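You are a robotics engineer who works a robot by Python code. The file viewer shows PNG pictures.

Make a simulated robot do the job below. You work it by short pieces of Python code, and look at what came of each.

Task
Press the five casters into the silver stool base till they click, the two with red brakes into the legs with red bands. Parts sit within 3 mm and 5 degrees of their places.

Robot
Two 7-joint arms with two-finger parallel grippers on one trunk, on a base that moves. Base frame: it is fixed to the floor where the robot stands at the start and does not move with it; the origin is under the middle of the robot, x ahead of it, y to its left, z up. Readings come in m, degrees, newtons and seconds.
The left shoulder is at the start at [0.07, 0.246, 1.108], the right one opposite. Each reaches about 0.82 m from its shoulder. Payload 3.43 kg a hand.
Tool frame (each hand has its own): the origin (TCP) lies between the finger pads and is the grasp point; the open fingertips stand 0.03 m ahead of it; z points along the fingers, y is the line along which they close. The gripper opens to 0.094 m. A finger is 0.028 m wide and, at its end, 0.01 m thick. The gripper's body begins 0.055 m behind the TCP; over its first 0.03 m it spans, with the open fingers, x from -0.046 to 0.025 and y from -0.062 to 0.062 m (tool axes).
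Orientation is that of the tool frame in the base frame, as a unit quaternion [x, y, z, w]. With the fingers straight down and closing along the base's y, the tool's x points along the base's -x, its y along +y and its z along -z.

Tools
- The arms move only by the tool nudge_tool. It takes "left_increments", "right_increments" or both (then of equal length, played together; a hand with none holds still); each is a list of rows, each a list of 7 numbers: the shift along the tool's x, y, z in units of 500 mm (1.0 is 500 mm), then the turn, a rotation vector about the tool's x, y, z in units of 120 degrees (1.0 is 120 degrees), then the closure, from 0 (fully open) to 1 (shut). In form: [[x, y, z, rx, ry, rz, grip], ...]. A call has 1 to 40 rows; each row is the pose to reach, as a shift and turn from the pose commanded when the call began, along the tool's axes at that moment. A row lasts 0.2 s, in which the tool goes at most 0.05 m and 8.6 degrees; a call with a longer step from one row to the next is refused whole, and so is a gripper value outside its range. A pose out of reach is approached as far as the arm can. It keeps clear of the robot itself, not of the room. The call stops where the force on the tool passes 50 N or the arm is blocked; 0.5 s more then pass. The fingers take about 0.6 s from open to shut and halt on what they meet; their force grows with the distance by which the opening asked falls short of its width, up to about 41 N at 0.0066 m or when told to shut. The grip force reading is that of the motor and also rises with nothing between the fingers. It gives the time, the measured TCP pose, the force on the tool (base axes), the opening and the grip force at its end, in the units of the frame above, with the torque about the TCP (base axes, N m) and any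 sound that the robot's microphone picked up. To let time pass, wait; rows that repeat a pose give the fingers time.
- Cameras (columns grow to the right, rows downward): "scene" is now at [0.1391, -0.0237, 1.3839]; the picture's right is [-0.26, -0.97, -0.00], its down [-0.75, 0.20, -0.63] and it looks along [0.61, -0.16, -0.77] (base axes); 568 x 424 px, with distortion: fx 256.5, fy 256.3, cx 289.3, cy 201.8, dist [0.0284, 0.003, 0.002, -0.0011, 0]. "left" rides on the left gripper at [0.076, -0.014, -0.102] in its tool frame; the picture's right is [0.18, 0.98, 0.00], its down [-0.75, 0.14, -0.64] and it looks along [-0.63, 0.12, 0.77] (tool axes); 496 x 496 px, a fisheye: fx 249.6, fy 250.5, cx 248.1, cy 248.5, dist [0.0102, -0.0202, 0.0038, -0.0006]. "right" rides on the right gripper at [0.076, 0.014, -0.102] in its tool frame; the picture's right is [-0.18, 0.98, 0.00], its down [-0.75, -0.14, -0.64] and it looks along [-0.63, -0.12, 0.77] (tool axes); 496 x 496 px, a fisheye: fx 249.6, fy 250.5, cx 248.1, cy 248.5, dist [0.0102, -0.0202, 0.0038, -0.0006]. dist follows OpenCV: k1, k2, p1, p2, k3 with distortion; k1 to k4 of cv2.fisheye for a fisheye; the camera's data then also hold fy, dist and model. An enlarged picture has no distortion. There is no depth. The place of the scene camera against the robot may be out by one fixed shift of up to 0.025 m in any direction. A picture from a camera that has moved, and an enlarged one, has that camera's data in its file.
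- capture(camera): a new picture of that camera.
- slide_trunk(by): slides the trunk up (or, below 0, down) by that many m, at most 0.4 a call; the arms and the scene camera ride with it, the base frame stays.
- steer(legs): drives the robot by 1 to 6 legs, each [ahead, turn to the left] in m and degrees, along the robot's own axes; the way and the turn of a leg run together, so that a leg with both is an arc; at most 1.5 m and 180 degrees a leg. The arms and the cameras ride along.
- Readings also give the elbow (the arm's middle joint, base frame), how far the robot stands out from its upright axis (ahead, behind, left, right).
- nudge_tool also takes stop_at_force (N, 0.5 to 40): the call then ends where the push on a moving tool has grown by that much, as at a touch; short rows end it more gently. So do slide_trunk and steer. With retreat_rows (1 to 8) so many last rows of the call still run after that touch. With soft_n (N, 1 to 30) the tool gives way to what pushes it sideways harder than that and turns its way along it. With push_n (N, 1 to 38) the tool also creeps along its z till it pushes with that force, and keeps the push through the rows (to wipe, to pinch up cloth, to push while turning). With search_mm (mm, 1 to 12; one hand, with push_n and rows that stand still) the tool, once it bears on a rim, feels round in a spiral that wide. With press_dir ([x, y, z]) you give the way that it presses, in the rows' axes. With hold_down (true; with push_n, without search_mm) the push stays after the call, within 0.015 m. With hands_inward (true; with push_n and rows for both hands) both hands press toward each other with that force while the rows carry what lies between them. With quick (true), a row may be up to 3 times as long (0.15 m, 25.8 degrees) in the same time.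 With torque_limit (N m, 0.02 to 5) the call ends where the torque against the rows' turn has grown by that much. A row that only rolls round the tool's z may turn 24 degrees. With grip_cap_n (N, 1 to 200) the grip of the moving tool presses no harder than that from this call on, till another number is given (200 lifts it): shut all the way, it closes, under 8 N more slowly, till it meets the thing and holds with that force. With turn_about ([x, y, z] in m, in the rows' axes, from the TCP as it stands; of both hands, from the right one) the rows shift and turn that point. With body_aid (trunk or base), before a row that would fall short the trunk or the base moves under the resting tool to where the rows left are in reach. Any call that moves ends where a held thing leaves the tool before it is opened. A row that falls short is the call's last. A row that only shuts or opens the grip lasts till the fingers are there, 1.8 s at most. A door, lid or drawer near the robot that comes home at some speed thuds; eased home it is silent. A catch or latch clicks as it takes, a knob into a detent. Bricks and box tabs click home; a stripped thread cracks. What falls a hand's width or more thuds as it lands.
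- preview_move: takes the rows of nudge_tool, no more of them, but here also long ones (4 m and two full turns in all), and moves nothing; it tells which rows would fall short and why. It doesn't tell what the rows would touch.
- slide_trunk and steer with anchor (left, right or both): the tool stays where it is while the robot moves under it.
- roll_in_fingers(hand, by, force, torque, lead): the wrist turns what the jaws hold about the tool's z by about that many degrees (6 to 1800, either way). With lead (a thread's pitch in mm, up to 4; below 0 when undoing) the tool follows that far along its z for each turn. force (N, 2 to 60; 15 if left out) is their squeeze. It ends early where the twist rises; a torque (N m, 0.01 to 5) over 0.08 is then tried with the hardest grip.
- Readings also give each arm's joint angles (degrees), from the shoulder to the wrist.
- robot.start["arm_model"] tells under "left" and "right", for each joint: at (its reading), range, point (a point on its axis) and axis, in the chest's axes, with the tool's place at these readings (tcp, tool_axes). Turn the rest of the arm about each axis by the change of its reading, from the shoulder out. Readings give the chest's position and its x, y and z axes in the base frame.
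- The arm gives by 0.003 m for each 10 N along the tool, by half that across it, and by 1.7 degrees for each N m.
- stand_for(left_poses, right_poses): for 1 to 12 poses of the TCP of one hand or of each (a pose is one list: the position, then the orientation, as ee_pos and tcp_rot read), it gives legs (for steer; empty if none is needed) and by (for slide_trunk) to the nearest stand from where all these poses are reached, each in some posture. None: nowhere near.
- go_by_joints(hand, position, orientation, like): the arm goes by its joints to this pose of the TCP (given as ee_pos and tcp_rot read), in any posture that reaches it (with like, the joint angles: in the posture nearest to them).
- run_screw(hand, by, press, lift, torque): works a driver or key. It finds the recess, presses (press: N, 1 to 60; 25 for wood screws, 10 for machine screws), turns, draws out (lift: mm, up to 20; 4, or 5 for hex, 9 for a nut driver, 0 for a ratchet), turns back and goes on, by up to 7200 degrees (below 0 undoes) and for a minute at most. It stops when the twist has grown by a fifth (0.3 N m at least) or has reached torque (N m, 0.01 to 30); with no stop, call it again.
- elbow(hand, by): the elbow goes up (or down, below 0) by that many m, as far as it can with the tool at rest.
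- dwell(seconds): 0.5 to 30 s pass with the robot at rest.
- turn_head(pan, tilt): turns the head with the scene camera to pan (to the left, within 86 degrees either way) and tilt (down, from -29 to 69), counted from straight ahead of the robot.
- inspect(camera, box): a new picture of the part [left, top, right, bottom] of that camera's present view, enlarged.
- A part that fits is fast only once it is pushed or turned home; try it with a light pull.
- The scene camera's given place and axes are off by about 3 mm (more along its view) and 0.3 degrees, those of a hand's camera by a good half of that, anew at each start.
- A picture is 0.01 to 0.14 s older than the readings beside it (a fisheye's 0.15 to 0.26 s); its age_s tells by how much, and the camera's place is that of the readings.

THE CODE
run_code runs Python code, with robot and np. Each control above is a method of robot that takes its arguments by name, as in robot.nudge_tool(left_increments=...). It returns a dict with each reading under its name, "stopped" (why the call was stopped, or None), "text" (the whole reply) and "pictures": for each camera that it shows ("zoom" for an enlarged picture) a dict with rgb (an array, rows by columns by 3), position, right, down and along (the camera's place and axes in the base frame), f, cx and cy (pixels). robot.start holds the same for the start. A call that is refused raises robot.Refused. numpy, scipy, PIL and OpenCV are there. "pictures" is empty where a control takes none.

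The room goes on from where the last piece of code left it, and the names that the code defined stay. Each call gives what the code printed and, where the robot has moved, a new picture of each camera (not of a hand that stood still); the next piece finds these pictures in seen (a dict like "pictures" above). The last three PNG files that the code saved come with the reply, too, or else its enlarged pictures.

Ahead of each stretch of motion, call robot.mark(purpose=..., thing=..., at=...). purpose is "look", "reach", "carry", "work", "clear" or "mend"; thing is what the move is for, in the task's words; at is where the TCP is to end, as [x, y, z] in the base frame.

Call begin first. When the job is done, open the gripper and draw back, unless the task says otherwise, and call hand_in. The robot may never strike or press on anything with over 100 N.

Request:
begin()

```text
The code runs in /workdir/runs/start0.
time_s: 0.0
left_ee_pos: [0.416, 0.3692, 1.1081]
left_tcp_rot: [0.0, 1.0, 0.0, 0.001]
left_force: [-0.9, -0.2, -0.2]
left_torque: [-0.02, 0.01, 0.0]
left_width: 0.0942
left_grip_force: 0.0
left_joint angles: [169.6, -14.9, -31.0, 108.6, 43.4, -84.1, -11.6]
left_elbow: [0.1464, 0.1856, 1.3825]
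right_ee_pos: [0.2952, -0.3049, 1.1056]
right_tcp_rot: [0.0, 1.0, -0.001, 0.001]
right_force: [-0.2, 0.0, 0.2]
right_torque: [0.01, 0.01, -0.01]
right_width: 0.0941
right_grip_force: 0.1
right_joint angles: [143.8, 86.3, 76.1, 134.4, 6.9, -153.3, 119.6]
right_elbow: [0.1045, -0.5352, 1.1407]
trunk travel left (down, up): [-0.688, 0.152]
robot x, y, heading: [0.0017, 0.0006, -0.2]
stands out: [0.464, 0.272, 0.431, 0.601]
chest position: [-0.0, 0.0005, 1.1067]
chest axes: [[1.0, 0.0, -0.0001], [0.0, 1.0, 0.0001], [0.0001, -0.0001, 1.0]]
head pan, tilt: [-14.8, 50.8]
at 0 s; pictures: scene, right, left
```

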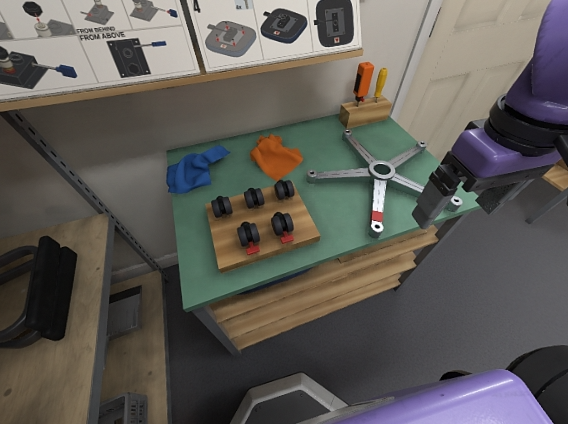

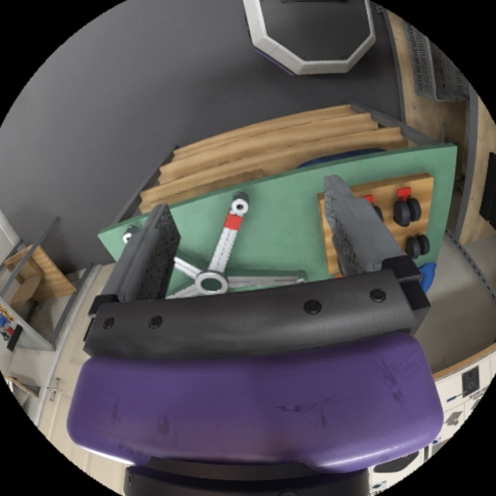

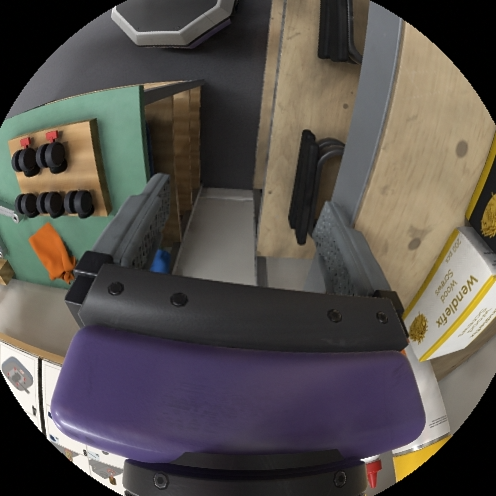

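```python
import pprint, json
s=robot.start
print({k:(v if k not in('pictures',) else None) for k,v in s.items()})
for k,p in s['pictures'].items():
    print(k,{a:b for a,b in p.items() if a!='rgb'})
from PIL import Image
z1=robot.inspect(camera='scene',box=[195,165,335,280])
z2=robot.inspect(camera='scene',box=[295,115,475,250])
print(z1['text'])
for z in (z1,z2):
    print({a:(b if a!='rgb' else b.shape) for a,b in z['pictures']['zoom'].items()})
```

```text
{'stopped': None, 'text': 'time_s: 0.0\nleft_ee_pos: [0.416, 0.3692, 1.1081]\nleft_tcp_rot: [0.0, 1.0, 0.0, 0.001]\nleft_force: [-0.9, -0.2, -0.2]\nleft_torque: [-0.02, 0.01, 0.0]\nleft_width: 0.0942\nleft_grip_force: 0.0\nleft_joint angles: [169.6, -14.9, -31.0, 108.6, 43.4, -84.1, -11.6]\nleft_elbow: [0.1464, 0.1856, 1.3825]\nright_ee_pos: [0.2952, -0.3049, 1.1056]\nright_tcp_rot: [0.0, 1.0, -0.001, 0.001]\nright_force: [-0.2, 0.0, 0.2]\nright_torque: [0.01, 0.01, -0.01]\nright_width: 0.0941\nright_grip_force: 0.1\nright_joint angles: [143.8, 86.3, 76.1, 134.4, 6.9, -153.3, 119.6]\nright_elbow: [0.1045, -0.5352, 1.1407]\ntrunk travel left (down, up): [-0.688, 0.152]\nrobot x, y, heading: [0.0017, 0.0006, -0.2]\nstands out: [0.464, 0.272, 0.431, 0.601]\nchest position: [-0.0, 0.0005, 1.1067]\nchest axes: [[1.0, 0.0, -0.0001], [0.0, 1.0, 0.0001], [0.0001, -0.0001, 1.0]]\nhead pan, tilt: [-14.8, 50.8]', 'time_s': 0.0, 'left_ee_pos': [0.416, 0.3692, 1.1081], 'left_tcp_rot': [0.0, 1.0, 0.0, 0.001], 'left_force': [-0.9, -0.2, -0.2], 'left_torque': [-0.02, 0.01, 0.0], 'left_width': 0.0942, 'left_grip_force': 0.0, 'left_joint angles': [169.6, -14.9, -31.0, 108.6, 43.4, -84.1, -11.6], 'left_elbow': [0.1464, 0.1856, 1.3825], 'right_ee_pos': [0.2952, -0.3049, 1.1056], 'right_tcp_rot': [0.0, 1.0, -0.001, 0.001], 'right_force':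 [-0.2, 0.0, 0.2], 'right_torque': [0.01, 0.01, -0.01], 'right_width': 0.0941, 'right_grip_force': 0.1, 'right_joint angles': [143.8, 86.3, 76.1, 134.4, 6.9, -153.3, 119.6], 'right_elbow': [0.1045, -0.5352, 1.1407], 'trunk travel left (down, up)': [-0.688, 0.152], 'robot x, y, heading': [0.0017, 0.0006, -0.2], 'stands out': [0.464, 0.272, 0.431, 0.601], 'chest position': [-0.0, 0.0005, 1.1067], 'chest axes': [[1.0, 0.0, -0.0001], [0.0, 1.0, 0.0001], [0.0001, -0.0001, 1.0]], 'head pan, tilt': [-14.8, 50.8], 'pictures': None, 'arm_model': {'left': {'at': [169.6, -14.92, -30.98, 108.63, 43.43, -84.12, -11.57], 'range': [[-66.0, 170.0], [-23.0, 147.0], [-147.0, 147.0], [2.0, 144.0], [-164.0, 164.0], [-164.0, 164.0], [-172.0, 172.0]], 'point': [[0.0699, 0.1772, 0.0001], [0.0699, 0.2464, 0.0001], [0.085, 0.224, 0.0826], [0.1461, 0.1866, 0.2745], [0.2412, 0.2433, 0.266], [0.4154, 0.3692, 0.1917], [0.4154, 0.3692, 0.1367]], 'axis': [[0.0, -1.0, 0.0001], [-0.9836, 0.0, 0.1804], [-0.1743, 0.2574, -0.9504], [-0.4665, 0.8285, 0.3099], [-0.766, -0.5536, 0.3267], [0.1735, -0.8484, 0.5001], [-0.0002, -0.0002, 1.0]], 'slides': [False, False, False, False, False, False, False], 'tcp': [0.4155, 0.3693, 0.0017], 'tool_axes': [[-1.0, 0.0001, -0.0002], [0.0001, 1.0, 0.0002], [0.0002, 0.0002, -1.0]]}, 'right': {'at': [143.76, 86.28, 76.09, 134.41, 6.93, -153.34, 119.64], 'range': [[-66.0, 170.0], [-23.0, 147.0], [-147.0, 147.0], [2.0, 144.0], [-164.0, 164.0], [-164.0, 164.0], [-172.0, 172.0]], 'point': [[0.0699, -0.177, 0.0001], [0.0699, -0.2462, 0.0001], [0.0732, -0.3329, 0.0047], [0.1037, -0.5332, 0.0342], [0.1762, -0.4735, 0.0936], [0.2946, -0.3044, 0.1891], [0.2946, -0.3045, 0.1341]], 'axis': [[0.0, -1.0, 0.0001], [0.8066, -0.0001, -0.5911], [0.0384, -0.9979, 0.0524], [-0.6411, 0.0157, 0.7673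], [0.5207, 0.7433, 0.4199], [0.7527, 0.4282, -0.5001], [0.0001, -0.0001, -1.0]], 'slides': [False, False, False, False, False, False, False], 'tcp': [0.2946, -0.3045, -0.0009], 'tool_axes': [[-1.0, 0.0, -0.0001], [0.0, 1.0, -0.0001], [0.0001, -0.0001, -1.0]]}}}
scene {'position': array([ 0.1391, -0.0237,  1.3839]), 'right': array([-2.557e-01, -9.668e-01, -1.000e-04]), 'down': array([-0.7491,  0.1982, -0.6321]), 'along': array([ 0.6111, -0.1616, -0.7749]), 'f': 256.5, 'cx': 289.3, 'cy': 201.8, 'fy': 256.3, 'dist': array([ 0.0284,  0.003 ,  0.002 , -0.0011,  0.    ]), 'model': 'radial', 'age_s': 0.111}
right {'position': array([ 0.2186, -0.2899,  1.2083]), 'right': array([1.850e-01, 9.827e-01, 3.000e-04]), 'down': array([ 0.7538, -0.1421,  0.6415]), 'along': array([ 0.6306, -0.1185, -0.7671]), 'f': 249.6, 'cx': 248.1, 'cy': 248.5, 'fy': 250.5, 'dist': array([ 0.0102, -0.0202,  0.0038, -0.0006]), 'model': 'fisheye', 'age_s': 0.244}
left {'position': array([0.3395, 0.3544, 1.2119]), 'right': array([-1.834e-01,  9.830e-01,  2.000e-04]), 'down': array([0.7531, 0.1403, 0.6428]), 'along': array([ 0.6319,  0.1181, -0.766 ]), 'f': 249.6, 'cx': 248.1, 'cy': 248.5, 'fy': 250.5, 'dist': array([ 0.0102, -0.0202,  0.0038, -0.0006]), 'model': 'fisheye', 'age_s': 0.177}
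3.67 times; it has an f, cx and cy of its own
{'position': array([ 0.1391, -0.0237,  1.3839]), 'right': array([-2.557e-01, -9.668e-01, -1.000e-04]), 'down': array([-0.7491,  0.1982, -0.6321]), 'along': array([ 0.6111, -0.1616, -0.7749]), 'f': 942.1, 'cx': 372.4, 'cy': 135.0, 'age_s': 0.111, 'rgb': (421, 568, 3)}
{'position': array([ 0.1391, -0.0237,  1.3839]), 'right': array([-2.557e-01, -9.668e-01, -1.000e-04]), 'down': array([-0.7491,  0.1982, -0.6321]), 'along': array([ 0.6111, -0.1616, -0.7749]), 'f': 800.7, 'cx': -11.1, 'cy': 270.7, 'age_s': 0.111, 'rgb': (421, 568, 3)}
at 0 s; pictures: 002_zoom.png, 003_zoom.png
```

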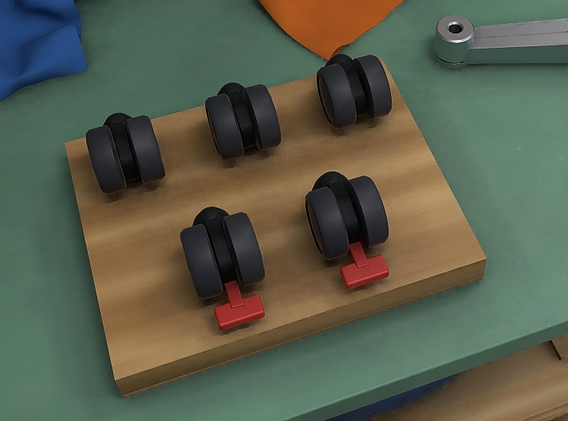

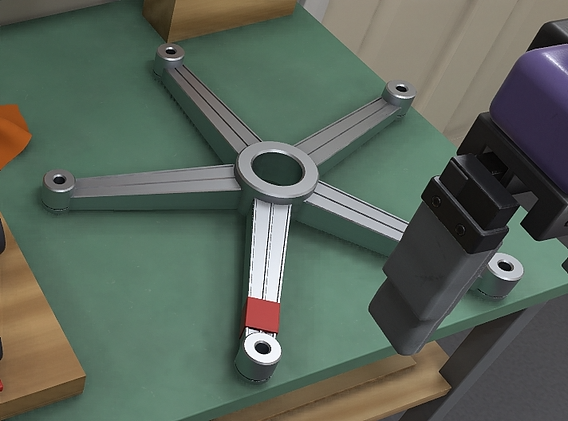

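```python
import cv2
from scipy.spatial.transform import Rotation as Rot
def zoom(cam,box,name=None):
    z=robot.inspect(camera=cam,box=[int(b) for b in box])['pictures']['zoom']
    if name: Image.fromarray(z['rgb']).save(name)
    return z
def ray(p,u,v):
    f=p['f']; fy=p.get('fy',f)
    K=np.array([[f,0,p['cx']],[0,fy,p['cy']],[0,0,1.]])
    pt=np.array([[[u,v]]],float)
    m=p.get('model')
    if m=='fisheye': x,y=cv2.fisheye.undistortPoints(pt,K,np.array(p['dist']))[0,0]
    elif m=='radial': x,y=cv2.undistortPoints(pt,K,np.array(p['dist']))[0,0]
    else: x,y=(u-p['cx'])/f,(v-p['cy'])/fy
    d=x*np.array(p['right'])+y*np.array(p['down'])+np.array(p['along'])
    return np.array(p['position']),d/np.linalg.norm(d)
def atz(p,u,v,z):
    o,d=ray(p,u,v); return o+d*(z-o[2])/d[2]
def tri(rays):
    A=np.zeros((3,3));b=np.zeros(3)
    for o,d in rays:
        M=np.eye(3)-np.outer(d,d);A+=M;b+=M@o
    X=np.linalg.solve(A,b)
    return X,[round(float(np.linalg.norm(np.cross(X-o,d))),4) for o,d in rays]
def proj(p,X):
    X=np.atleast_2d(X)-np.array(p['position'])
    c=np.stack([X@np.array(p['right']),X@np.array(p['down']),X@np.array(p['along'])],1)
    f=p['f']; fy=p.get('fy',f)
    K=np.array([[f,0,p['cx']],[0,fy,p['cy']],[0,0,1.]])
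    m=p.get('model')
    if m=='fisheye': return cv2.fisheye.projectPoints(c[None],np.zeros(3),np.zeros(3),K,np.array(p['dist']))[0][0]
    if m=='radial': return cv2.projectPoints(c,np.zeros(3),np.zeros(3),K,np.array(p['dist']))[0][:,0]
    return np.stack([f*c[:,0]/c[:,2]+p['cx'],fy*c[:,1]/c[:,2]+p['cy']],1)
np.set_printoptions(precision=4,suppress=True)
zs1=z1['pictures']['zoom']; zs2=z2['pictures']['zoom']
zr1=zoom('right',[110,180,320,310],'a.png')
zr2=zoom('right',[340,160,450,270],'b.png')
zl1=zoom('left',[0,115,115,230],'c.png')
```

```text
at 0 s; pictures: a.png, b.png, c.png
```

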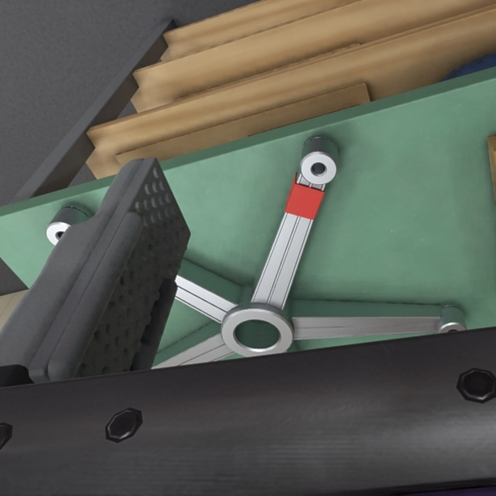

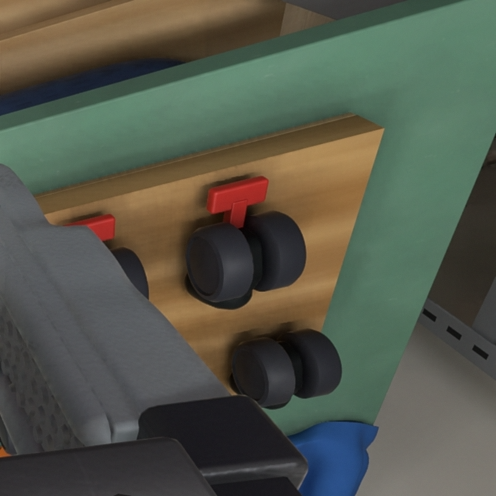

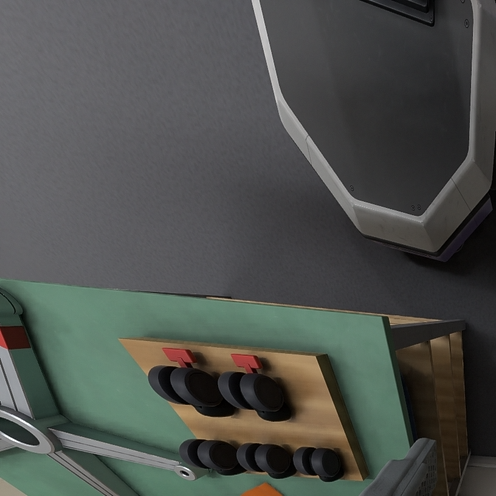

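```python
for z in (zr1,zr2,zl1): print({a:(b if a!='rgb' else b.shape) for a,b in z.items()})
print('sock red',tri([ray(zs2,262.5,347),ray(zr1,318,168.5)]))
print('hub',tri([ray(zs2,277.5,168),ray(zr1,257,334)]))
print('sock B',tri([ray(zs2,506,266),ray(zr1,60,236)]))
print('sock left',tri([ray(zs2,59,180),ray(zl1,185,473)]))
print('block corner NL top',tri([ray(zs1,115.5,380),ray(zr2,384,128),ray(zl1,317,355)]))
print('block corner NR top',tri([ray(zs1,486.5,258.5),ray(zl1,119,339)]))
print('block corner FL top',tri([ray(zs1,65.5,144),ray(zl1,362,478)]))
sc=robot.start['pictures']['scene']; rc=robot.start['pictures']['right']; lc=robot.start['pictures']['left']
print('table corner',tri([ray(sc,184,307),ray(rc,457,146),ray(lc,139,86)]))
a=zoom('scene',[225,210,305,270],'a.png')
b=zoom('scene',[205,175,300,230],'b.png')
c=zoom('scene',[350,195,410,245],'c.png')
```

```text
{'position': array([ 0.2186, -0.2899,  1.2083]), 'right': array([0.185 , 0.9827, 0.0003]), 'down': array([ 0.7538, -0.1421,  0.6415]), 'along': array([ 0.6306, -0.1185, -0.7671]), 'f': 528.1, 'cx': 335.4, 'cy': 256.7, 'age_s': 0.244, 'rgb': (496, 496, 3)}
{'position': array([ 0.2186, -0.2899,  1.2083]), 'right': array([0.185 , 0.9827, 0.0003]), 'down': array([ 0.7538, -0.1421,  0.6415]), 'along': array([ 0.6306, -0.1185, -0.7671]), 'f': 675.5, 'cx': -261.1, 'cy': 375.3, 'age_s': 0.244, 'rgb': (496, 496, 3)}
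{'position': array([0.3395, 0.3544, 1.2119]), 'right': array([-0.1834,  0.983 ,  0.0002]), 'down': array([0.7531, 0.1403, 0.6428]), 'along': array([ 0.6319,  0.1181, -0.766 ]), 'f': 240.5, 'cx': 515.5, 'cy': 515.5, 'age_s': 0.177, 'rgb': (496, 496, 3)}
sock red (array([ 0.4478, -0.348 ,  0.8102]), [0.0018, 0.0018])
hub (array([ 0.6357, -0.4568,  0.819 ]), [0.0033, 0.0033])
sock B (array([ 0.4643, -0.5936,  0.8246]), [0.0012, 0.0012])
sock left (array([ 0.7016, -0.2487,  0.7922]), [0.003, 0.003])
block corner NL top (array([0.4418, 0.0745, 0.7899]), [0.0044, 0.0011, 0.0033])
block corner NR top (array([ 0.4725, -0.199 ,  0.7865]), [0.002, 0.002])
block corner FL top (array([0.6524, 0.094 , 0.7921]), [0.0057, 0.0057])
table corner (array([0.3809, 0.1641, 0.7616]), [0.0062, 0.0039, 0.0025])
at 0 s; pictures: a.png, b.png, c.png
```

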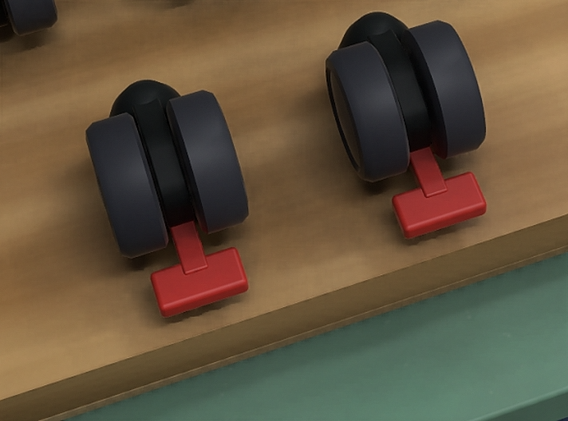

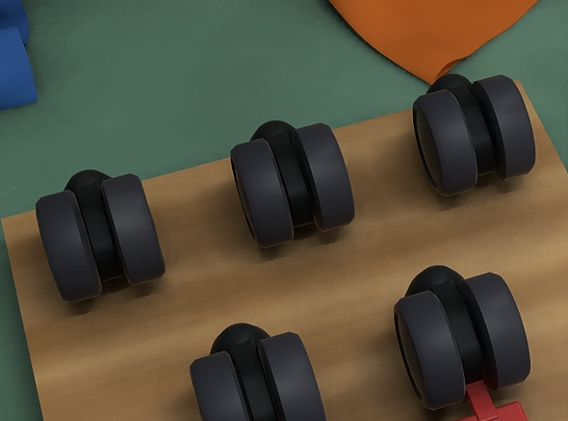

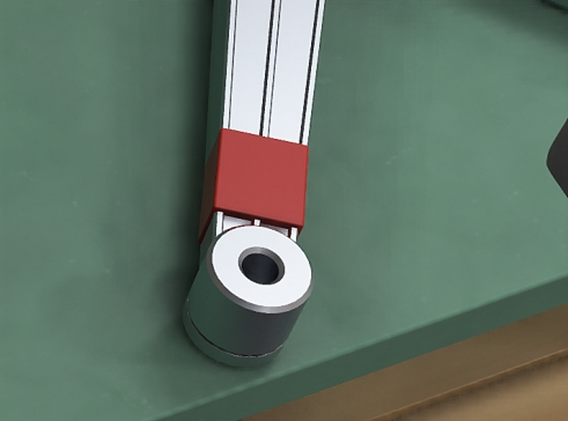

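```python
zf=zoom('scene',[395,165,490,236],'a.png')
zr3=zoom('right',[190,180,275,265],'b.png')
zr4=zoom('right',[170,240,255,325],'c.png')
T=np.array(robot.start['right_ee_pos'])
for dy in (-0.057,-0.047,0.047,0.057):
    for dx in (-0.014,0.014):
        print(dx,dy,proj(zf,T+[dx,dy,-0.03]),proj(rc,T+[dx,dy,-0.03]))
```

```text
-0.014 -0.057 [[548.9568 304.6416]] [[154.963  204.7607]]
0.014 -0.057 [[471.2776 220.425 ]] [[170.1686 238.9443]]
-0.014 -0.047 [[514.9815 312.9929]] [[168.8584 201.5932]]
0.014 -0.047 [[438.4537 228.0715]] [[183.2482 236.6882]]
-0.014 0.047 [[180.8515 395.1232]] [[321.7179 175.4781]]
0.014 0.047 [[116.2879 303.1219]] [[322.8726 215.1913]]
-0.014 0.057 [[143.6554 404.2662]] [[337.8096 173.6511]]
0.014 0.057 [[ 80.4955 311.46  ]] [[337.5407 213.209 ]]
at 0 s; pictures: a.png, b.png, c.png
```

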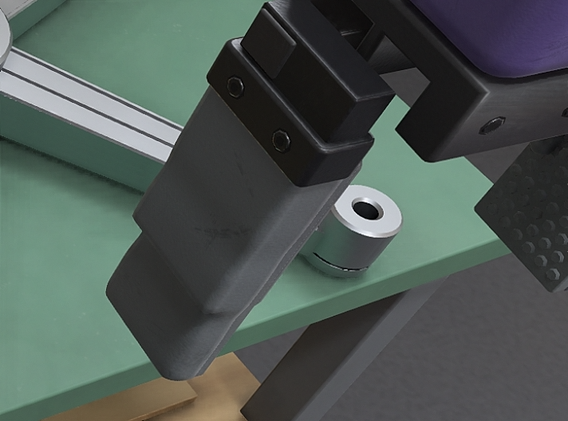

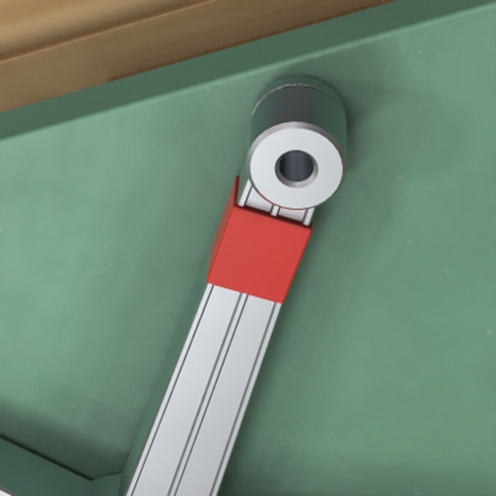

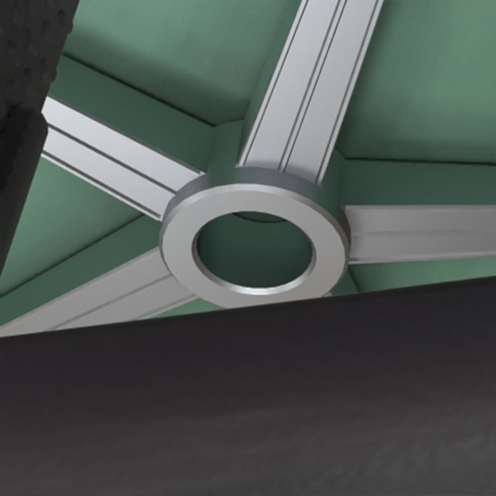

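```python
zl2=zoom('left',[8,122,88,202],'a.png')
zl3=zoom('left',[40,160,120,240],'b.png')
zl4=zoom('left',[80,70,160,150],'c.png')
for z in (zl2,zl3,zl4): print({a:(b if a!='rgb' else b.shape) for a,b in z.items()})
```

```text
{'position': array([0.3395, 0.3544, 1.2119]), 'right': array([-0.1834,  0.983 ,  0.0002]), 'down': array([0.7531, 0.1403, 0.6428]), 'along': array([ 0.6319,  0.1181, -0.766 ]), 'f': 506.0, 'cx': 878.7, 'cy': 534.0, 'age_s': 0.177, 'rgb': (496, 496, 3)}
{'position': array([0.3395, 0.3544, 1.2119]), 'right': array([-0.1834,  0.983 ,  0.0002]), 'down': array([0.7531, 0.1403, 0.6428]), 'along': array([ 0.6319,  0.1181, -0.766 ]), 'f': 801.7, 'cx': 947.1, 'cy': 463.3, 'age_s': 0.177, 'rgb': (496, 496, 3)}
{'position': array([0.3395, 0.3544, 1.2119]), 'right': array([-0.1834,  0.983 ,  0.0002]), 'down': array([0.7531, 0.1403, 0.6428]), 'along': array([ 0.6319,  0.1181, -0.766 ]), 'f': 744.8, 'cx': 779.8, 'cy': 818.8, 'age_s': 0.177, 'rgb': (496, 496, 3)}
at 0 s; pictures: a.png, b.png, c.png
```

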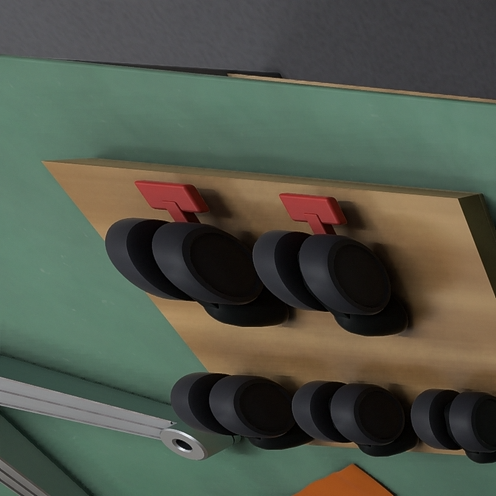

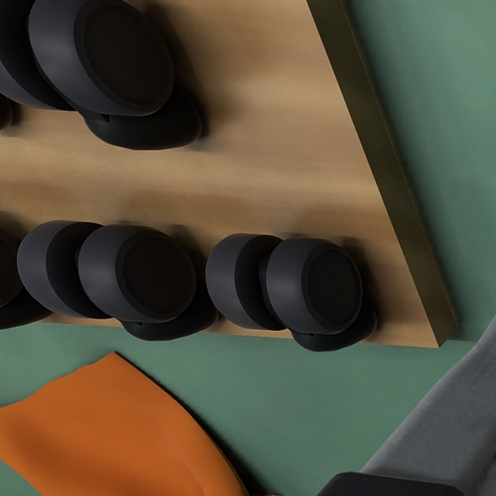

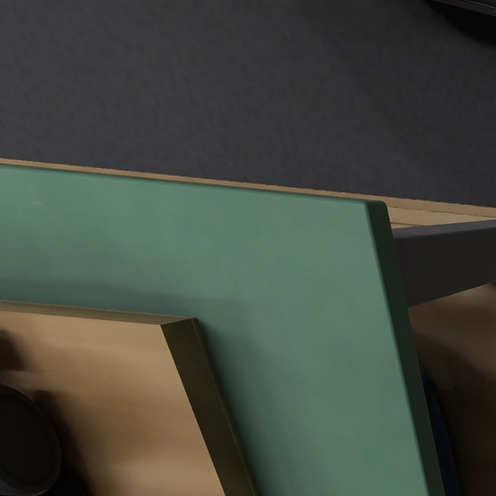

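```python
zr5=zoom('right',[380,172,440,232],'a.png')
zr6=zoom('right',[410,130,470,190],'b.png')
zs3=zoom('scene',[170,250,265,320],'c.png')
```

```text
at 0 s; pictures: a.png, b.png, c.png
```

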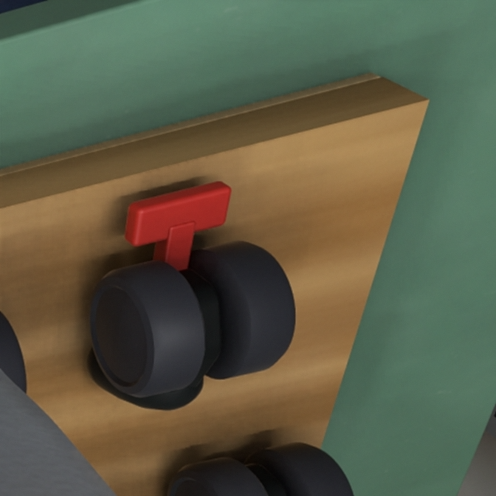

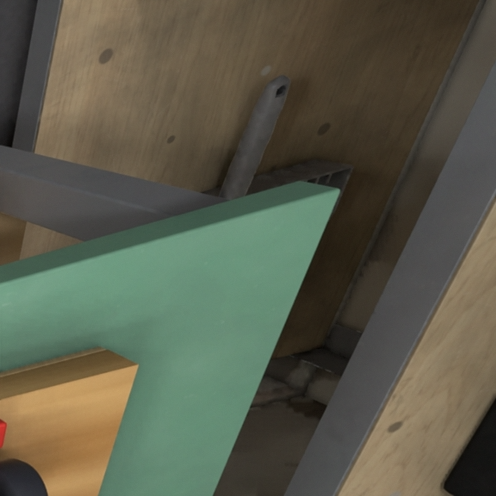

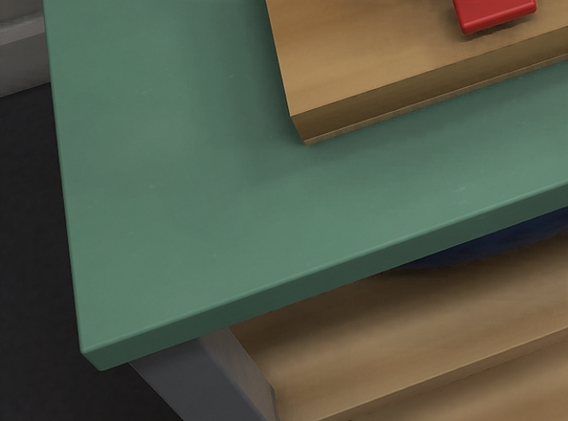

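```python
zsA=c; zsC1=a; zsC2=b
zsE=zoom('scene',[280,150,375,221],'a.png')
zsD=zoom('scene',[335,115,430,186],'b.png')
print(zsE['f'],zsD['f'],zsA['f'])
```

```text
1520.7 1522.4 2162.1
at 0 s; pictures: a.png, b.png
```

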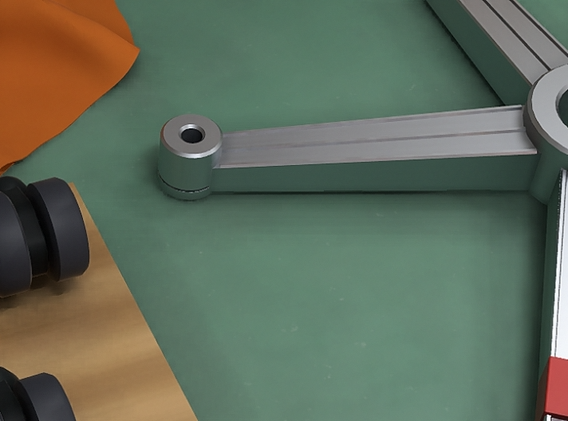

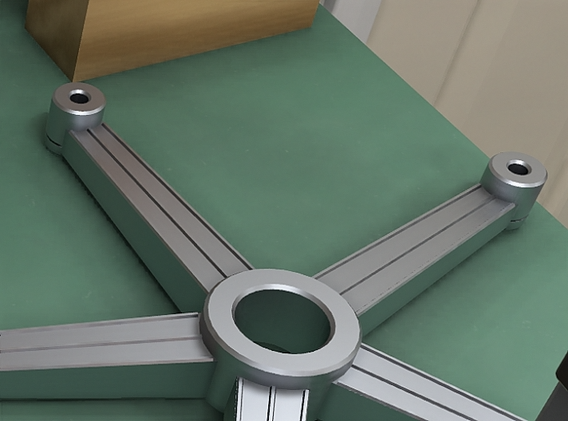

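```python
from scipy.optimize import least_squares
def adj(p,dt,dr):
    q=dict(p); R=Rot.from_rotvec(dr)
    q['position']=np.array(p['position'])+dt
    for k in('right','down','along'): q[k]=R.apply(np.array(p[k]))
    return q
obs=[('s',zsA,'A',261,265.5),('r',zr3,'A',296,168.5),
('s',zf,'B',366.5,209),('r',zr1,'B',60.5,236),
('s',zsD,'C',519,167.5),('s',zsD,'D',79,96.5),
('s',zsE,'E',191.5,133.5),('l',zl2,'E',182.5,444),
('s',zsD,'H',282.5,319),('r',zr4,'H',254,252),
('s',zs3,'NL',290,116.5),('r',zr5,'NL',429,100),('l',zl4,'NL',160.5,324.5),('l',zl2,'NL',457.5,199),('r',zr6,'NL',138.5,365),
('s',zs1,'NR',486.5,258.5),('l',zl2,'NR',42,160.5),
('s',zsC2,'FL',1,218),('l',zl3,'FL',439,347.5),
('s',zsE,'FR',73,183),('s',zsC2,'FR',522,81),
('s',zs3,'TC',81,352),('r',zr6,'TC',340,189),('l',zl4,'TC',365,202),
('s',zs3,'NLb',306,145),('r',zr5,'NLb',375,73.5),('l',zl4,'NLb',195,316.5),
('s',zsC2,'OC',433,84),('l',zl3,'OC',114,351.5),('l',zl2,'OC',353,464),
]
def pts(x):
    P={}
    cx,cy,z,r,ph,zh=x[18:24]
    for i,k in enumerate('ABCDE'):
        a=ph+i*2*np.pi/5; P[k]=np.array([cx+r*np.cos(a),cy+r*np.sin(a),z])
    P['H']=np.array([cx,cy,zh])
    bx,by,bz,bw,bl,ba=x[24:30]
    u=np.array([np.cos(ba),np.sin(ba),0]);v=np.array([-np.sin(ba),np.cos(ba),0]);c=np.array([bx,by,bz])
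    P['NL']=c-u*bw+v*bl;P['NR']=c-u*bw-v*bl;P['FL']=c+u*bw+v*bl;P['FR']=c+u*bw-v*bl
    P['TC']=x[30:33];P['NLb']=np.r_[P['NL'][:2],x[32]];P['OC']=x[33:36]
    return P
def res(x):
    P=pts(x);r=[]
    for cam,p,k,u,v in obs:
        i='srl'.index(cam)*6
        q=adj(p,x[i:i+3],x[i+3:i+6]);o,d=ray(q,u,v)
        e=P[k]-o;e/=np.linalg.norm(e)
        r+=list((e-d)/0.001)
    r+=list(x[0:3]/0.012)+list(x[3:6]/0.004)+list(x[6:9]/0.0015)+list(x[9:12]/0.0025)+list(x[12:15]/0.0015)+list(x[15:18]/0.0025)
    return np.array(r)
x0=np.r_[np.zeros(18),0.635,-0.455,0.81,0.22,2.6,0.82,0.56,-0.05,0.79,0.1,0.14,0.1,0.38,0.16,0.76,0.72,-0.13,0.77]
sol=least_squares(res,x0,x_scale=0.01); X=sol.x
print(X[:18].reshape(6,3),X[18:24],X[24:30],X[30:]);P0=pts(X);print(P0)
print(np.round(np.linalg.norm(sol.fun[:len(obs)*3].reshape(-1,3),axis=1),1))
cov=np.linalg.inv(sol.jac.T@sol.jac);print(np.sqrt(np.diag(cov)))
S=lambda p:adj(p,X[0:3],X[3:6])
for dx in(-0.014,0.014):print(proj(S(zf),T+[dx,0.057,-0.03]))
```

```text
[[-0.0006  0.0014 -0.0084]
 [-0.0012 -0.0003  0.0046]
 [ 0.     -0.0001 -0.0002]
 [ 0.0022  0.0004 -0.0006]
 [-0.      0.      0.0003]
 [-0.0016 -0.001  -0.0013]] [ 0.6466 -0.4611  0.7984  0.2246  2.6157  0.8052] [ 0.5602 -0.0491  0.7919  0.1069  0.1346  0.1016] [ 0.3778  0.1643  0.763   0.7174 -0.1329  0.7625]
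{'A': array([ 0.4524, -0.3483,  0.7984]), 'B': array([ 0.4794, -0.611 ,  0.7984]), 'C': array([ 0.7375, -0.6665,  0.7984]), 'D': array([ 0.8701, -0.4381,  0.7984]), 'E': array([ 0.6939, -0.2414,  0.7984]), 'H': array([ 0.6466, -0.4611,  0.8052]), 'NL': array([0.4402, 0.074 , 0.7919]), 'NR': array([ 0.4675, -0.1938,  0.7919]), 'FL': array([0.6529, 0.0957, 0.7919]), 'FR': array([ 0.6802, -0.1721,  0.7919]), 'TC': array([0.3778, 0.1643, 0.763 ]), 'NLb': array([0.4402, 0.074 , 0.763 ]), 'OC': array([ 0.7174, -0.1329,  0.7625])}
[0.3 0.8 0.4 1.3 0.2 0.1 0.2 1.  0.5 1.2 0.7 0.2 0.5 0.8 0.2 0.5 0.8 0.9
 0.5 0.4 1.6 0.2 1.9 0.9 0.5 1.2 1.5 0.6 0.2 0.6]
[0.002  0.0024 0.002  0.0022 0.0024 0.002  0.0013 0.0015 0.0013 0.0019
 0.0022 0.0018 0.0013 0.0015 0.0013 0.002  0.002  0.0019 0.0024 0.0025
 0.0025 0.0011 0.0024 0.0025 0.0019 0.0016 0.0022 0.0006 0.0006 0.0022
 0.0015 0.0015 0.0024 0.0028 0.002  0.0028]
[[165.0864 385.8315]]
[[100.3246 292.201 ]]
at 0 s; pictures: none, as the robot has not moved
```

```python
Rr=lambda p:adj(p,X[6:9],X[9:12]); Lc=lambda p:adj(p,X[12:15],X[15:18])
def bright(z,name,g=0.5,box=None,sc=2):
    im=(255*(z['rgb']/255.)**g).astype(np.uint8)
    if box: im=im[box[1]:box[3],box[0]:box[2]]
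    Image.fromarray(cv2.resize(im,None,fx=sc,fy=sc,interpolation=cv2.INTER_CUBIC)).save(name)
zl5=zoom('left',[30,125,75,178])
bright(zl5,'a.png');bright(zr5,'b.png',box=[60,160,330,430],sc=3);bright(zsC1,'c.png')
```

```text
at 0 s; pictures: a.png, b.png, c.png
```

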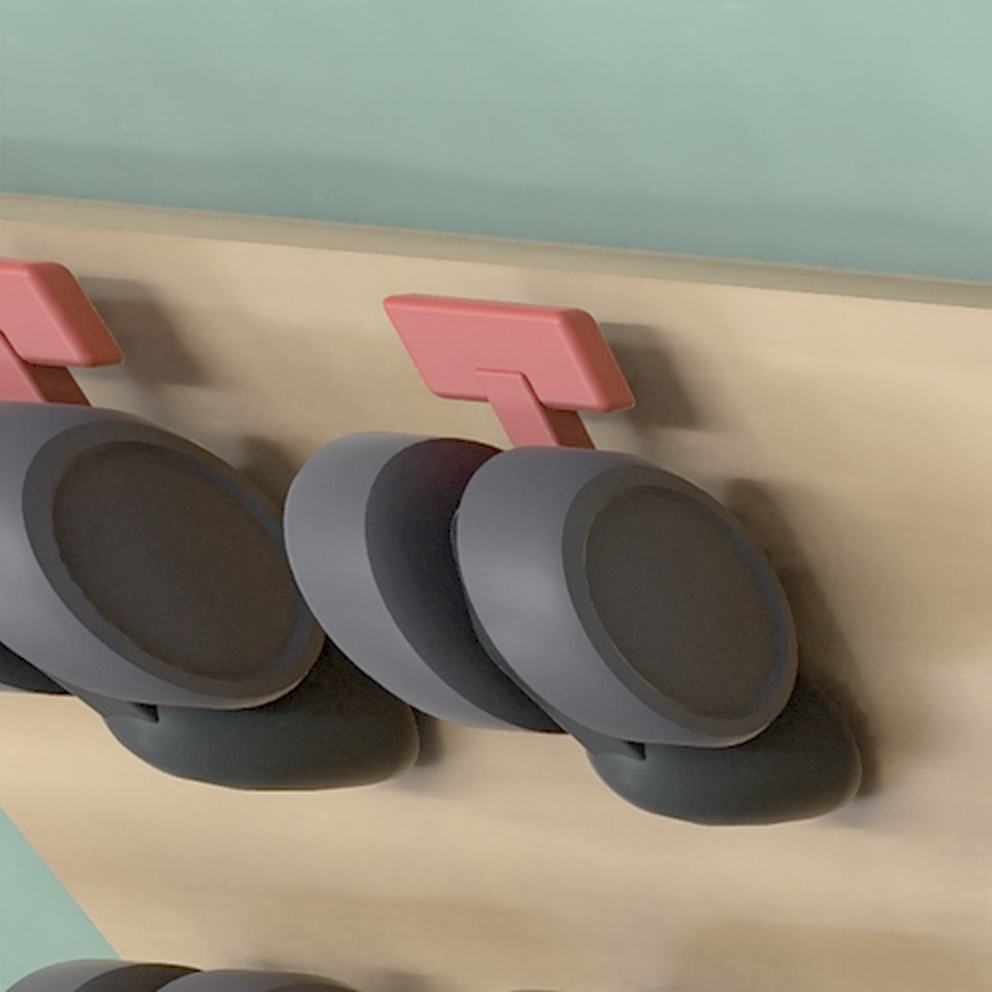

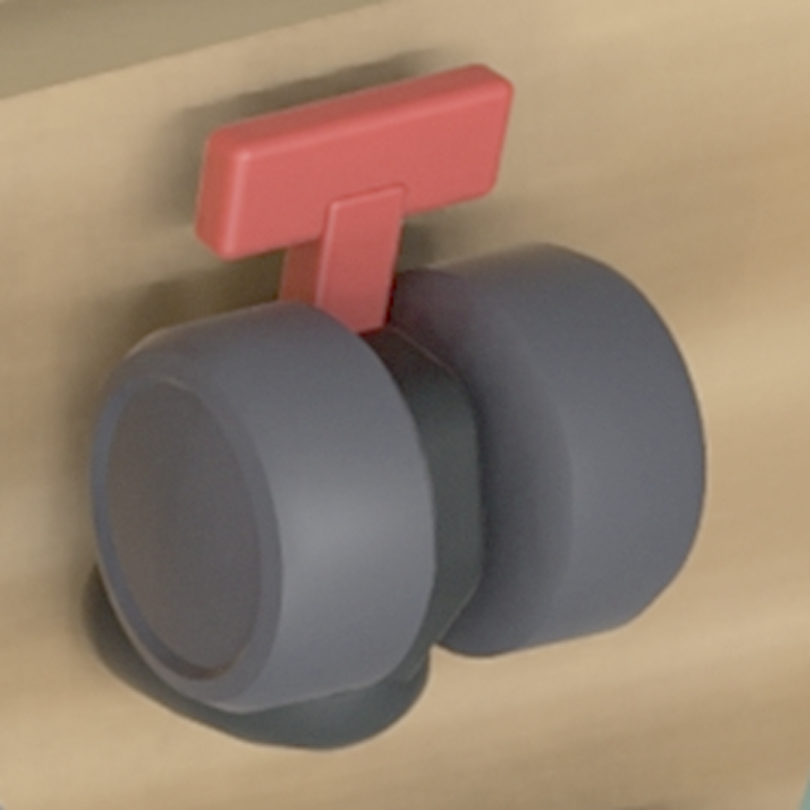

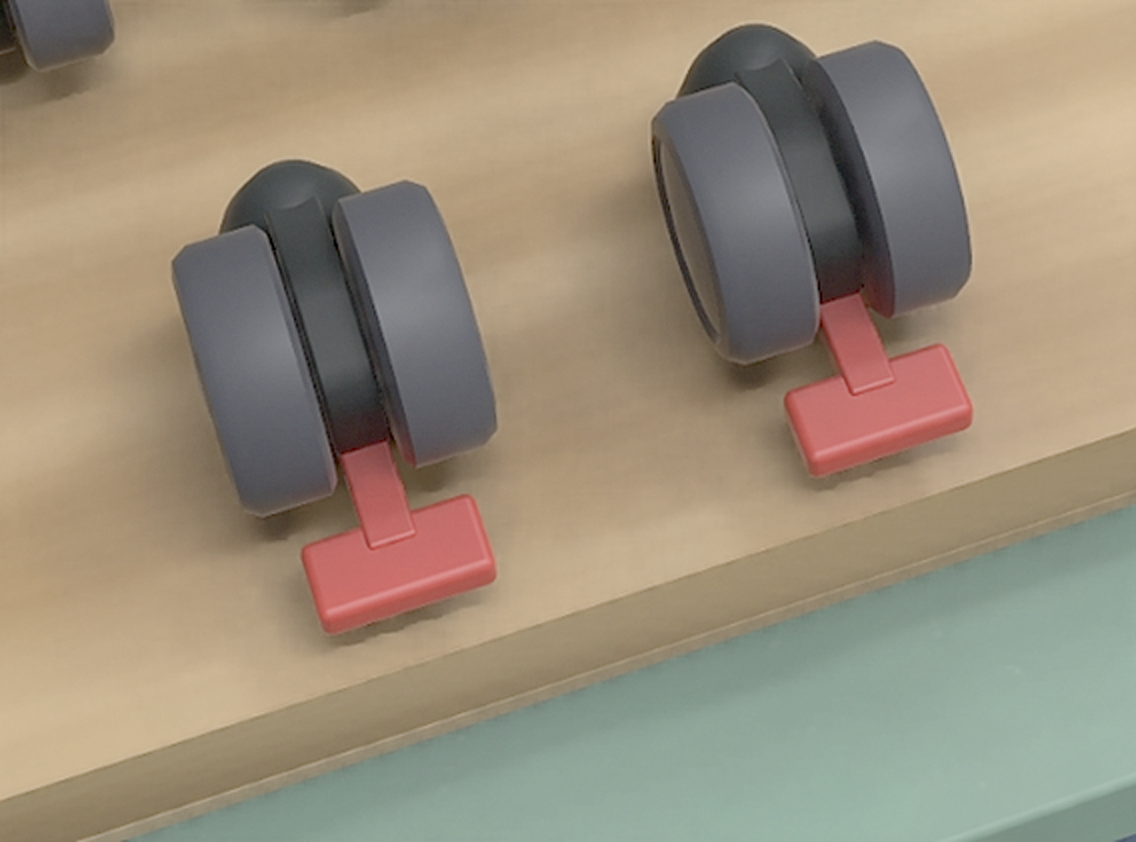

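```python
th=np.linspace(0,2*np.pi,72,endpoint=False)
def cframe(c):
    a=c[3];return np.array(c[:3]),np.array([[np.cos(a),np.sin(a),0],[-np.sin(a),np.cos(a),0],[0,0,1]])
def wheel(g,s):
    R,W,G,ch=g[:4]
    return np.vstack([np.c_[r*np.cos(th),np.full(72,s*y),r*np.sin(th)] for r,y in((R,G),(R,W-ch),(R-ch,W))])
def boss(g):
    d,rh,zc,hz=g[4:8]
    return np.vstack([np.c_[d+rh*np.cos(t)*np.cos(th),rh*np.cos(t)*np.sin(th),np.full(72,zc+hz*np.sin(t))] for t in np.linspace(-1.5,1.5,21)])
from scipy.spatial import ConvexHull
def sd(p,P,uv):
    h=ConvexHull(proj(p,P)); return (np.array(uv)@h.equations[:,:2].T+h.equations[:,2]).max(1)
f2=lambda l:(np.array(l)+0.5)/2-0.5
f3=lambda l:(np.array(l)+0.5)/3-0.5+[60,160]
O=[(0,S(zsC1),'L',f2([(172,262),(187,244),(220,233),(254,225),(180,320),(200,400),(225,470),(243,508),(262,517),(300,507),(332,494)])),
(0,S(zsC1),'R',f2([(340,199),(375,188),(405,180),(425,190),(455,250),(480,330),(496,420),(485,445),(450,457),(418,466)])),
(1,S(zsC1),'L',f2([(652,122),(667,101),(700,90),(730,83),(655,190),(680,275),(720,352),(745,364),(780,355),(810,343)])),
(1,S(zsC1),'R',f2([(815,58),(845,47),(875,41),(900,52),(935,110),(960,190),(971,260),(955,297),(925,307),(890,317)])),
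(0,Rr(zr5),'R',f3([(90,470),(105,385),(150,337),(220,315),(300,301),(380,355),(420,440),(436,540),(415,650),(330,695),(240,712),(170,680),(115,590)])),
(0,Rr(zr5),'L',f3([(450,262),(540,243),(620,280),(680,360),(706,470),(690,555),(630,625),(560,645),(480,657)])),
(0,Lc(zl5),'L',f2([(458,520),(480,465),(530,447),(610,450),(690,480),(760,550),(799,650),(780,715),(730,746),(650,742),(570,715),(490,630)])),
(0,Lc(zl5),'R',f2([(285,520),(310,455),(370,432),(450,437),(300,590),(350,665),(430,715),(520,731)])),
(1,Lc(zl5),'L',f2([(100,405),(190,440),(260,505),(315,660),(260,703),(180,707)])),
(0,Lc(zl5),'B',f2([(595,770),(640,810),(720,825),(800,820),(850,800),(861,770),(840,720),(805,680)])),
(1,Lc(zl5),'B',f2([(110,732),(160,773),(250,790),(350,789),(405,770),(419,740),(410,710)])),
(0,Rr(zr5),'B',f3([(97,570),(87,610),(100,655),(160,700),(250,738),(330,748),(400,718),(428,660)])),
(0,S(zsC1),'B',f2([(221,225),(235,195),(265,167),(295,159),(330,168),(358,190)])),
(1,S(zsC1),'B',f2([(679,92),(695,60),(725,32),(755,24),(790,34),(815,55)])),
(2,S(zsC2),'L',[(36,207),(42,197),(71,190),(42,245),(58,293),(67,302),(100,294)]),
(2,S(zsC2),'R',[(103,181),(131,174),(141,180),(156,222),(166,268),(159,279),(130,286)]),
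(3,S(zsC2),'L',[(230,157),(236,146),(264,139),(235,195),(252,238),(263,248),(292,240)]),
(3,S(zsC2),'R',[(297,128),(322,123),(333,130),(348,168),(355,212),(348,224),(322,231)]),
(4,S(zsC2),'L',[(412,110),(419,96),(445,89),(417,148),(435,187),(447,195),(474,188)]),
(4,S(zsC2),'R',[(477,80),(502,74),(514,82),(529,118),(536,160),(528,173),(502,180)]),
(2,Lc(zl3),'L',[(266,275),(290,238),(325,239),(350,258),(363,298),(352,326),(330,334),(295,330),(275,308)]),
(2,Lc(zl3),'R',[(205,272),(215,245),(240,233),(220,310),(250,328)]),
(3,Lc(zl3),'L',[(77,260),(105,225),(145,226),(180,248),(197,288),(185,314),(160,323),(120,319),(90,295)]),
(3,Lc(zl3),'R',[(17,255),(45,221),(30,290),(65,315)]),
]
def unp(x):
    g=x[:8];cs=[np.r_[x[9+3*i:11+3*i],x[8],x[11+3*i]] for i in range(5)];return g,cs
def res2(x):
    g,cs=unp(x);r=[]
    for i,p,k,uv in O:
        o,M=cframe(cs[i]);P={'L':lambda:wheel(g,1),'R':lambda:wheel(g,-1),'B':lambda:boss(g)}[k]()@M+o
        r+=list(sd(p,P,uv)/p['f']*1000)
    return np.array(r)
x0=np.r_[0.025,0.025,0.007,0.002,0.02,0.014,-0.012,0.022,0.825,0.505,-0.01,0.1,0.515,-0.1,0.1,0.6,0.045,0.1,0.61,-0.045,0.1,0.62,-0.135,0.1]
s2=least_squares(res2,x0,x_scale=0.01,diff_step=None,loss='soft_l1');g,cs=unp(s2.x)
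print(g);[print(c[:3],np.degrees(c[3]),(np.array([g[4],0,0])@cframe(c)[1]+c[:3])) for c in cs];print(np.sqrt(np.mean(s2.fun**2)))
# table edge, robot base
print('table edge',atz(S(zs3),568,183,.763),atz(S(zf),0,415,.763),atz(S(zf),495,240,.763),atz(Rr(rc),97,234,.763))
print('back',atz(S(sc),166,151,.763),atz(S(sc),390,118,.763))
for z in (0.0,0.1,0.2,0.3): print(z,atz(Rr(rc),300,74,z),atz(Rr(rc),347,72,z),atz(S(sc),300,373,z),atz(S(sc),246,391,z))
```

```text
[ 0.0248  0.0241  0.0075  0.0034  0.0324  0.0166 -0.0194  0.0253]
[ 0.4968 -0.01    0.8247] 5.741820695757034 [ 0.529  -0.0068  0.8247]
[ 0.5061 -0.0995  0.8247] 5.566720105116106 [ 0.5383 -0.0963  0.8247]
[0.6015 0.0459 0.8247] 5.564282769297416 [0.6337 0.049  0.8247]
[ 0.6109 -0.0433  0.8247] 6.145076660357145 [ 0.643  -0.0399  0.8247]
[ 0.6204 -0.1328  0.8247] 5.792434540404401 [ 0.6526 -0.1295  0.8247]
1.6279697798626904
table edge [ 0.397  -0.0287  0.763 ] [ 0.435 -0.399  0.763] [ 0.4661 -0.6972  0.763 ] [ 0.4665 -0.7219  0.763 ]
back [0.967  0.2258 0.763 ] [ 0.9558 -0.6703  0.763 ]
0.0 [ 0.2509 -0.0551  0.    ] [0.2512 0.1741 0.    ] [ 0.2645 -0.106   0.    ] [0.263  0.1343 0.    ]
0.1 [ 0.2482 -0.0745  0.1   ] [0.2485 0.1357 0.1   ] [ 0.2553 -0.0999  0.1   ] [0.254  0.1229 0.1   ]
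0.2 [ 0.2456 -0.0939  0.2   ] [0.2458 0.0973 0.2   ] [ 0.2462 -0.0938  0.2   ] [0.2449 0.1115 0.2   ]
0.3 [ 0.2429 -0.1134  0.3   ] [0.2431 0.0589 0.3   ] [ 0.237  -0.0877  0.3   ] [0.2359 0.1001 0.3   ]
at 0 s; pictures: none, as the robot has not moved
```

```python
k=0
for i,p,kk,uv in O:
    print(i,kk,np.round(s2.fun[k:k+len(uv)],1));k+=len(uv)
def overlay(p,name,cl,sc=2,extra=[],gam=0.55):
    im=cv2.resize((255*(p['rgb']/255.)**gam).astype(np.uint8),None,fx=sc,fy=sc,interpolation=cv2.INTER_CUBIC)
    for c in cl:
        o,M=cframe(c)
        for P,col in((wheel(g,1),(0,255,0)),(wheel(g,-1),(0,255,255)),(boss(g),(255,255,0))):
            uv=(proj(p,P@M+o)+0.5)*sc-0.5;h=ConvexHull(uv)
            cv2.polylines(im,[np.int32(uv[h.vertices]*16)],True,col,1,cv2.LINE_AA,4)
    for P in extra:
        uv=(proj(p,P)+0.5)*sc-0.5
        cv2.polylines(im,[np.int32(uv*16)],True,(255,0,255),1,cv2.LINE_AA,4)
    Image.fromarray(im).save(name)
overlay(Lc(zl5),'a.png',cs);overlay(Rr(zr5),'b.png',cs);overlay(S(zsC1),'c.png',cs)
def qd(yaw,pitch=0): return (Rot.from_euler('z',yaw,degrees=True)*Rot.from_euler('y',pitch,degrees=True)*Rot.from_quat([0,1,0,0])).as_quat()
poses=[list(np.r_[c[:2],0.835])+list(qd(5.8)) for c in cs]+[list(P0[k]+[-0.025,0,0.04])+list(qd(0)) for k in 'ABCDE']
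print(robot.stand_for(right_poses=poses)['text'])
for p_ in poses: print(np.round(p_[:3],3),robot.stand_for(right_poses=[p_])['text'])
```

```text
0 L [ 0.3  0.1  0.4 -0.1  0.9  1.7  0.3  0.1  0.3  0.8  0. ]
0 R [ 0.   0.2 -0.  -0.5 -0.5 -0.3 -1.  -0.2  0.  -0.2]
1 L [ 0.3 -0.   0.3 -0.2  0.7  0.4  0.   0.4  0.9  0.2]
1 R [-0.1  0.5 -0.3 -0.6 -1.3 -1.4 -0.7 -0.   0.1 -0.1]
0 R [-1.   1.4 -0.   0.7  0.4  0.6 -0.1 -0.4  0.6 -0.1 -0.5 -0.3 -2.2]
0 L [ 0.2  0.  -1.  -2.2 -1.3 -0.  -0.5  0.1 -0.9]
0 L [-0.2  1.2 -0.8  0.7 -1.  -0.4  1.4  0.7  0.2  0.2 -1.2 -2.3]
0 R [ 0.6 -0.3 -0.8 -0.1  1.7  2.9  0.4  0. ]
1 L [ 1.3 -1.9 -5.9 -0.3 -0.5  1.2]
0 B [ 4.1  1.7 -3.7 -0.2  5.9  2.4 -7.2 -4.8]
1 B [ 4.8  2.6 -2.9  1.3  6.2  1.6 -6.8]
0 B [-0.2  3.   3.7 -1.7 -3.8 -1.3  0.4 -0.3]
0 B [-1.1 -1.1 -0.7 -0.5 -1.  -1.4]
1 B [-1.  -1.2 -0.8 -0.6 -0.9 -0.9]
2 L [-0.8  0.1  0.7  0.3 -0.1  0.2  0.1]
2 R [ 0.  -0.2 -0.1  1.8 -0.   0.1  1.4]
3 L [-0.6 -0.5  0.3  1.8 -0.1 -0.  -0. ]
3 R [ 0.4 -0.1  0.3  0.5 -0.3 -0.3 -0.4]
4 L [-0.2 -0.3 -0.2  0.3 -1.1 -0.6  0.1]
4 R [ 0.1 -0.1 -0.2 -1.   0.4  0.  -0.2]
2 L [ 0.2 -0.3  0.  -1.7  0.8  2.9 -0.  -0.  -2.1]
2 R [ 1.4  1.1 -0.7 -0.9 -0.3]
3 L [ 1.3  0.4 -0.4 -3.3  2.3  3.5  1.1  0.1 -2.5]
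3 R [ 1.6  1.  -2.2 -0.8]
legs: None
by: None
[ 0.497 -0.01   0.835] legs: []
by: 0.0
[ 0.506 -0.099  0.835] legs: []
by: 0.0
[0.601 0.046 0.835] legs: [[0.075, 0.0], [0.0, 15.0]]
by: 0.0
[ 0.611 -0.043  0.835] legs: [[0.0, 45.0], [0.1061, 0.0], [0.0, -45.0]]
by: 0.0
[ 0.62  -0.133  0.835] legs: [[0.075, 0.0]]
by: 0.0
[ 0.427 -0.348  0.838] legs: []
by: 0.0
[ 0.454 -0.611  0.838] legs: [[0.0, -90.0], [0.075, 0.0], [0.0, 90.0]]
by: 0.0
[ 0.713 -0.666  0.838] legs: [[0.0, -68.2], [0.4039, 0.0], [0.0, 68.2]]
by: 0.0
[ 0.845 -0.438  0.838] legs: [[0.0, -63.4], [0.3354, 0.0], [0.0, 93.4]]
by: -0.1
[ 0.669 -0.241  0.838] legs: [[0.075, 0.0], [0.0, 15.0]]
by: 0.0
at 0 s; pictures: scene, a.png, b.png, c.png
```

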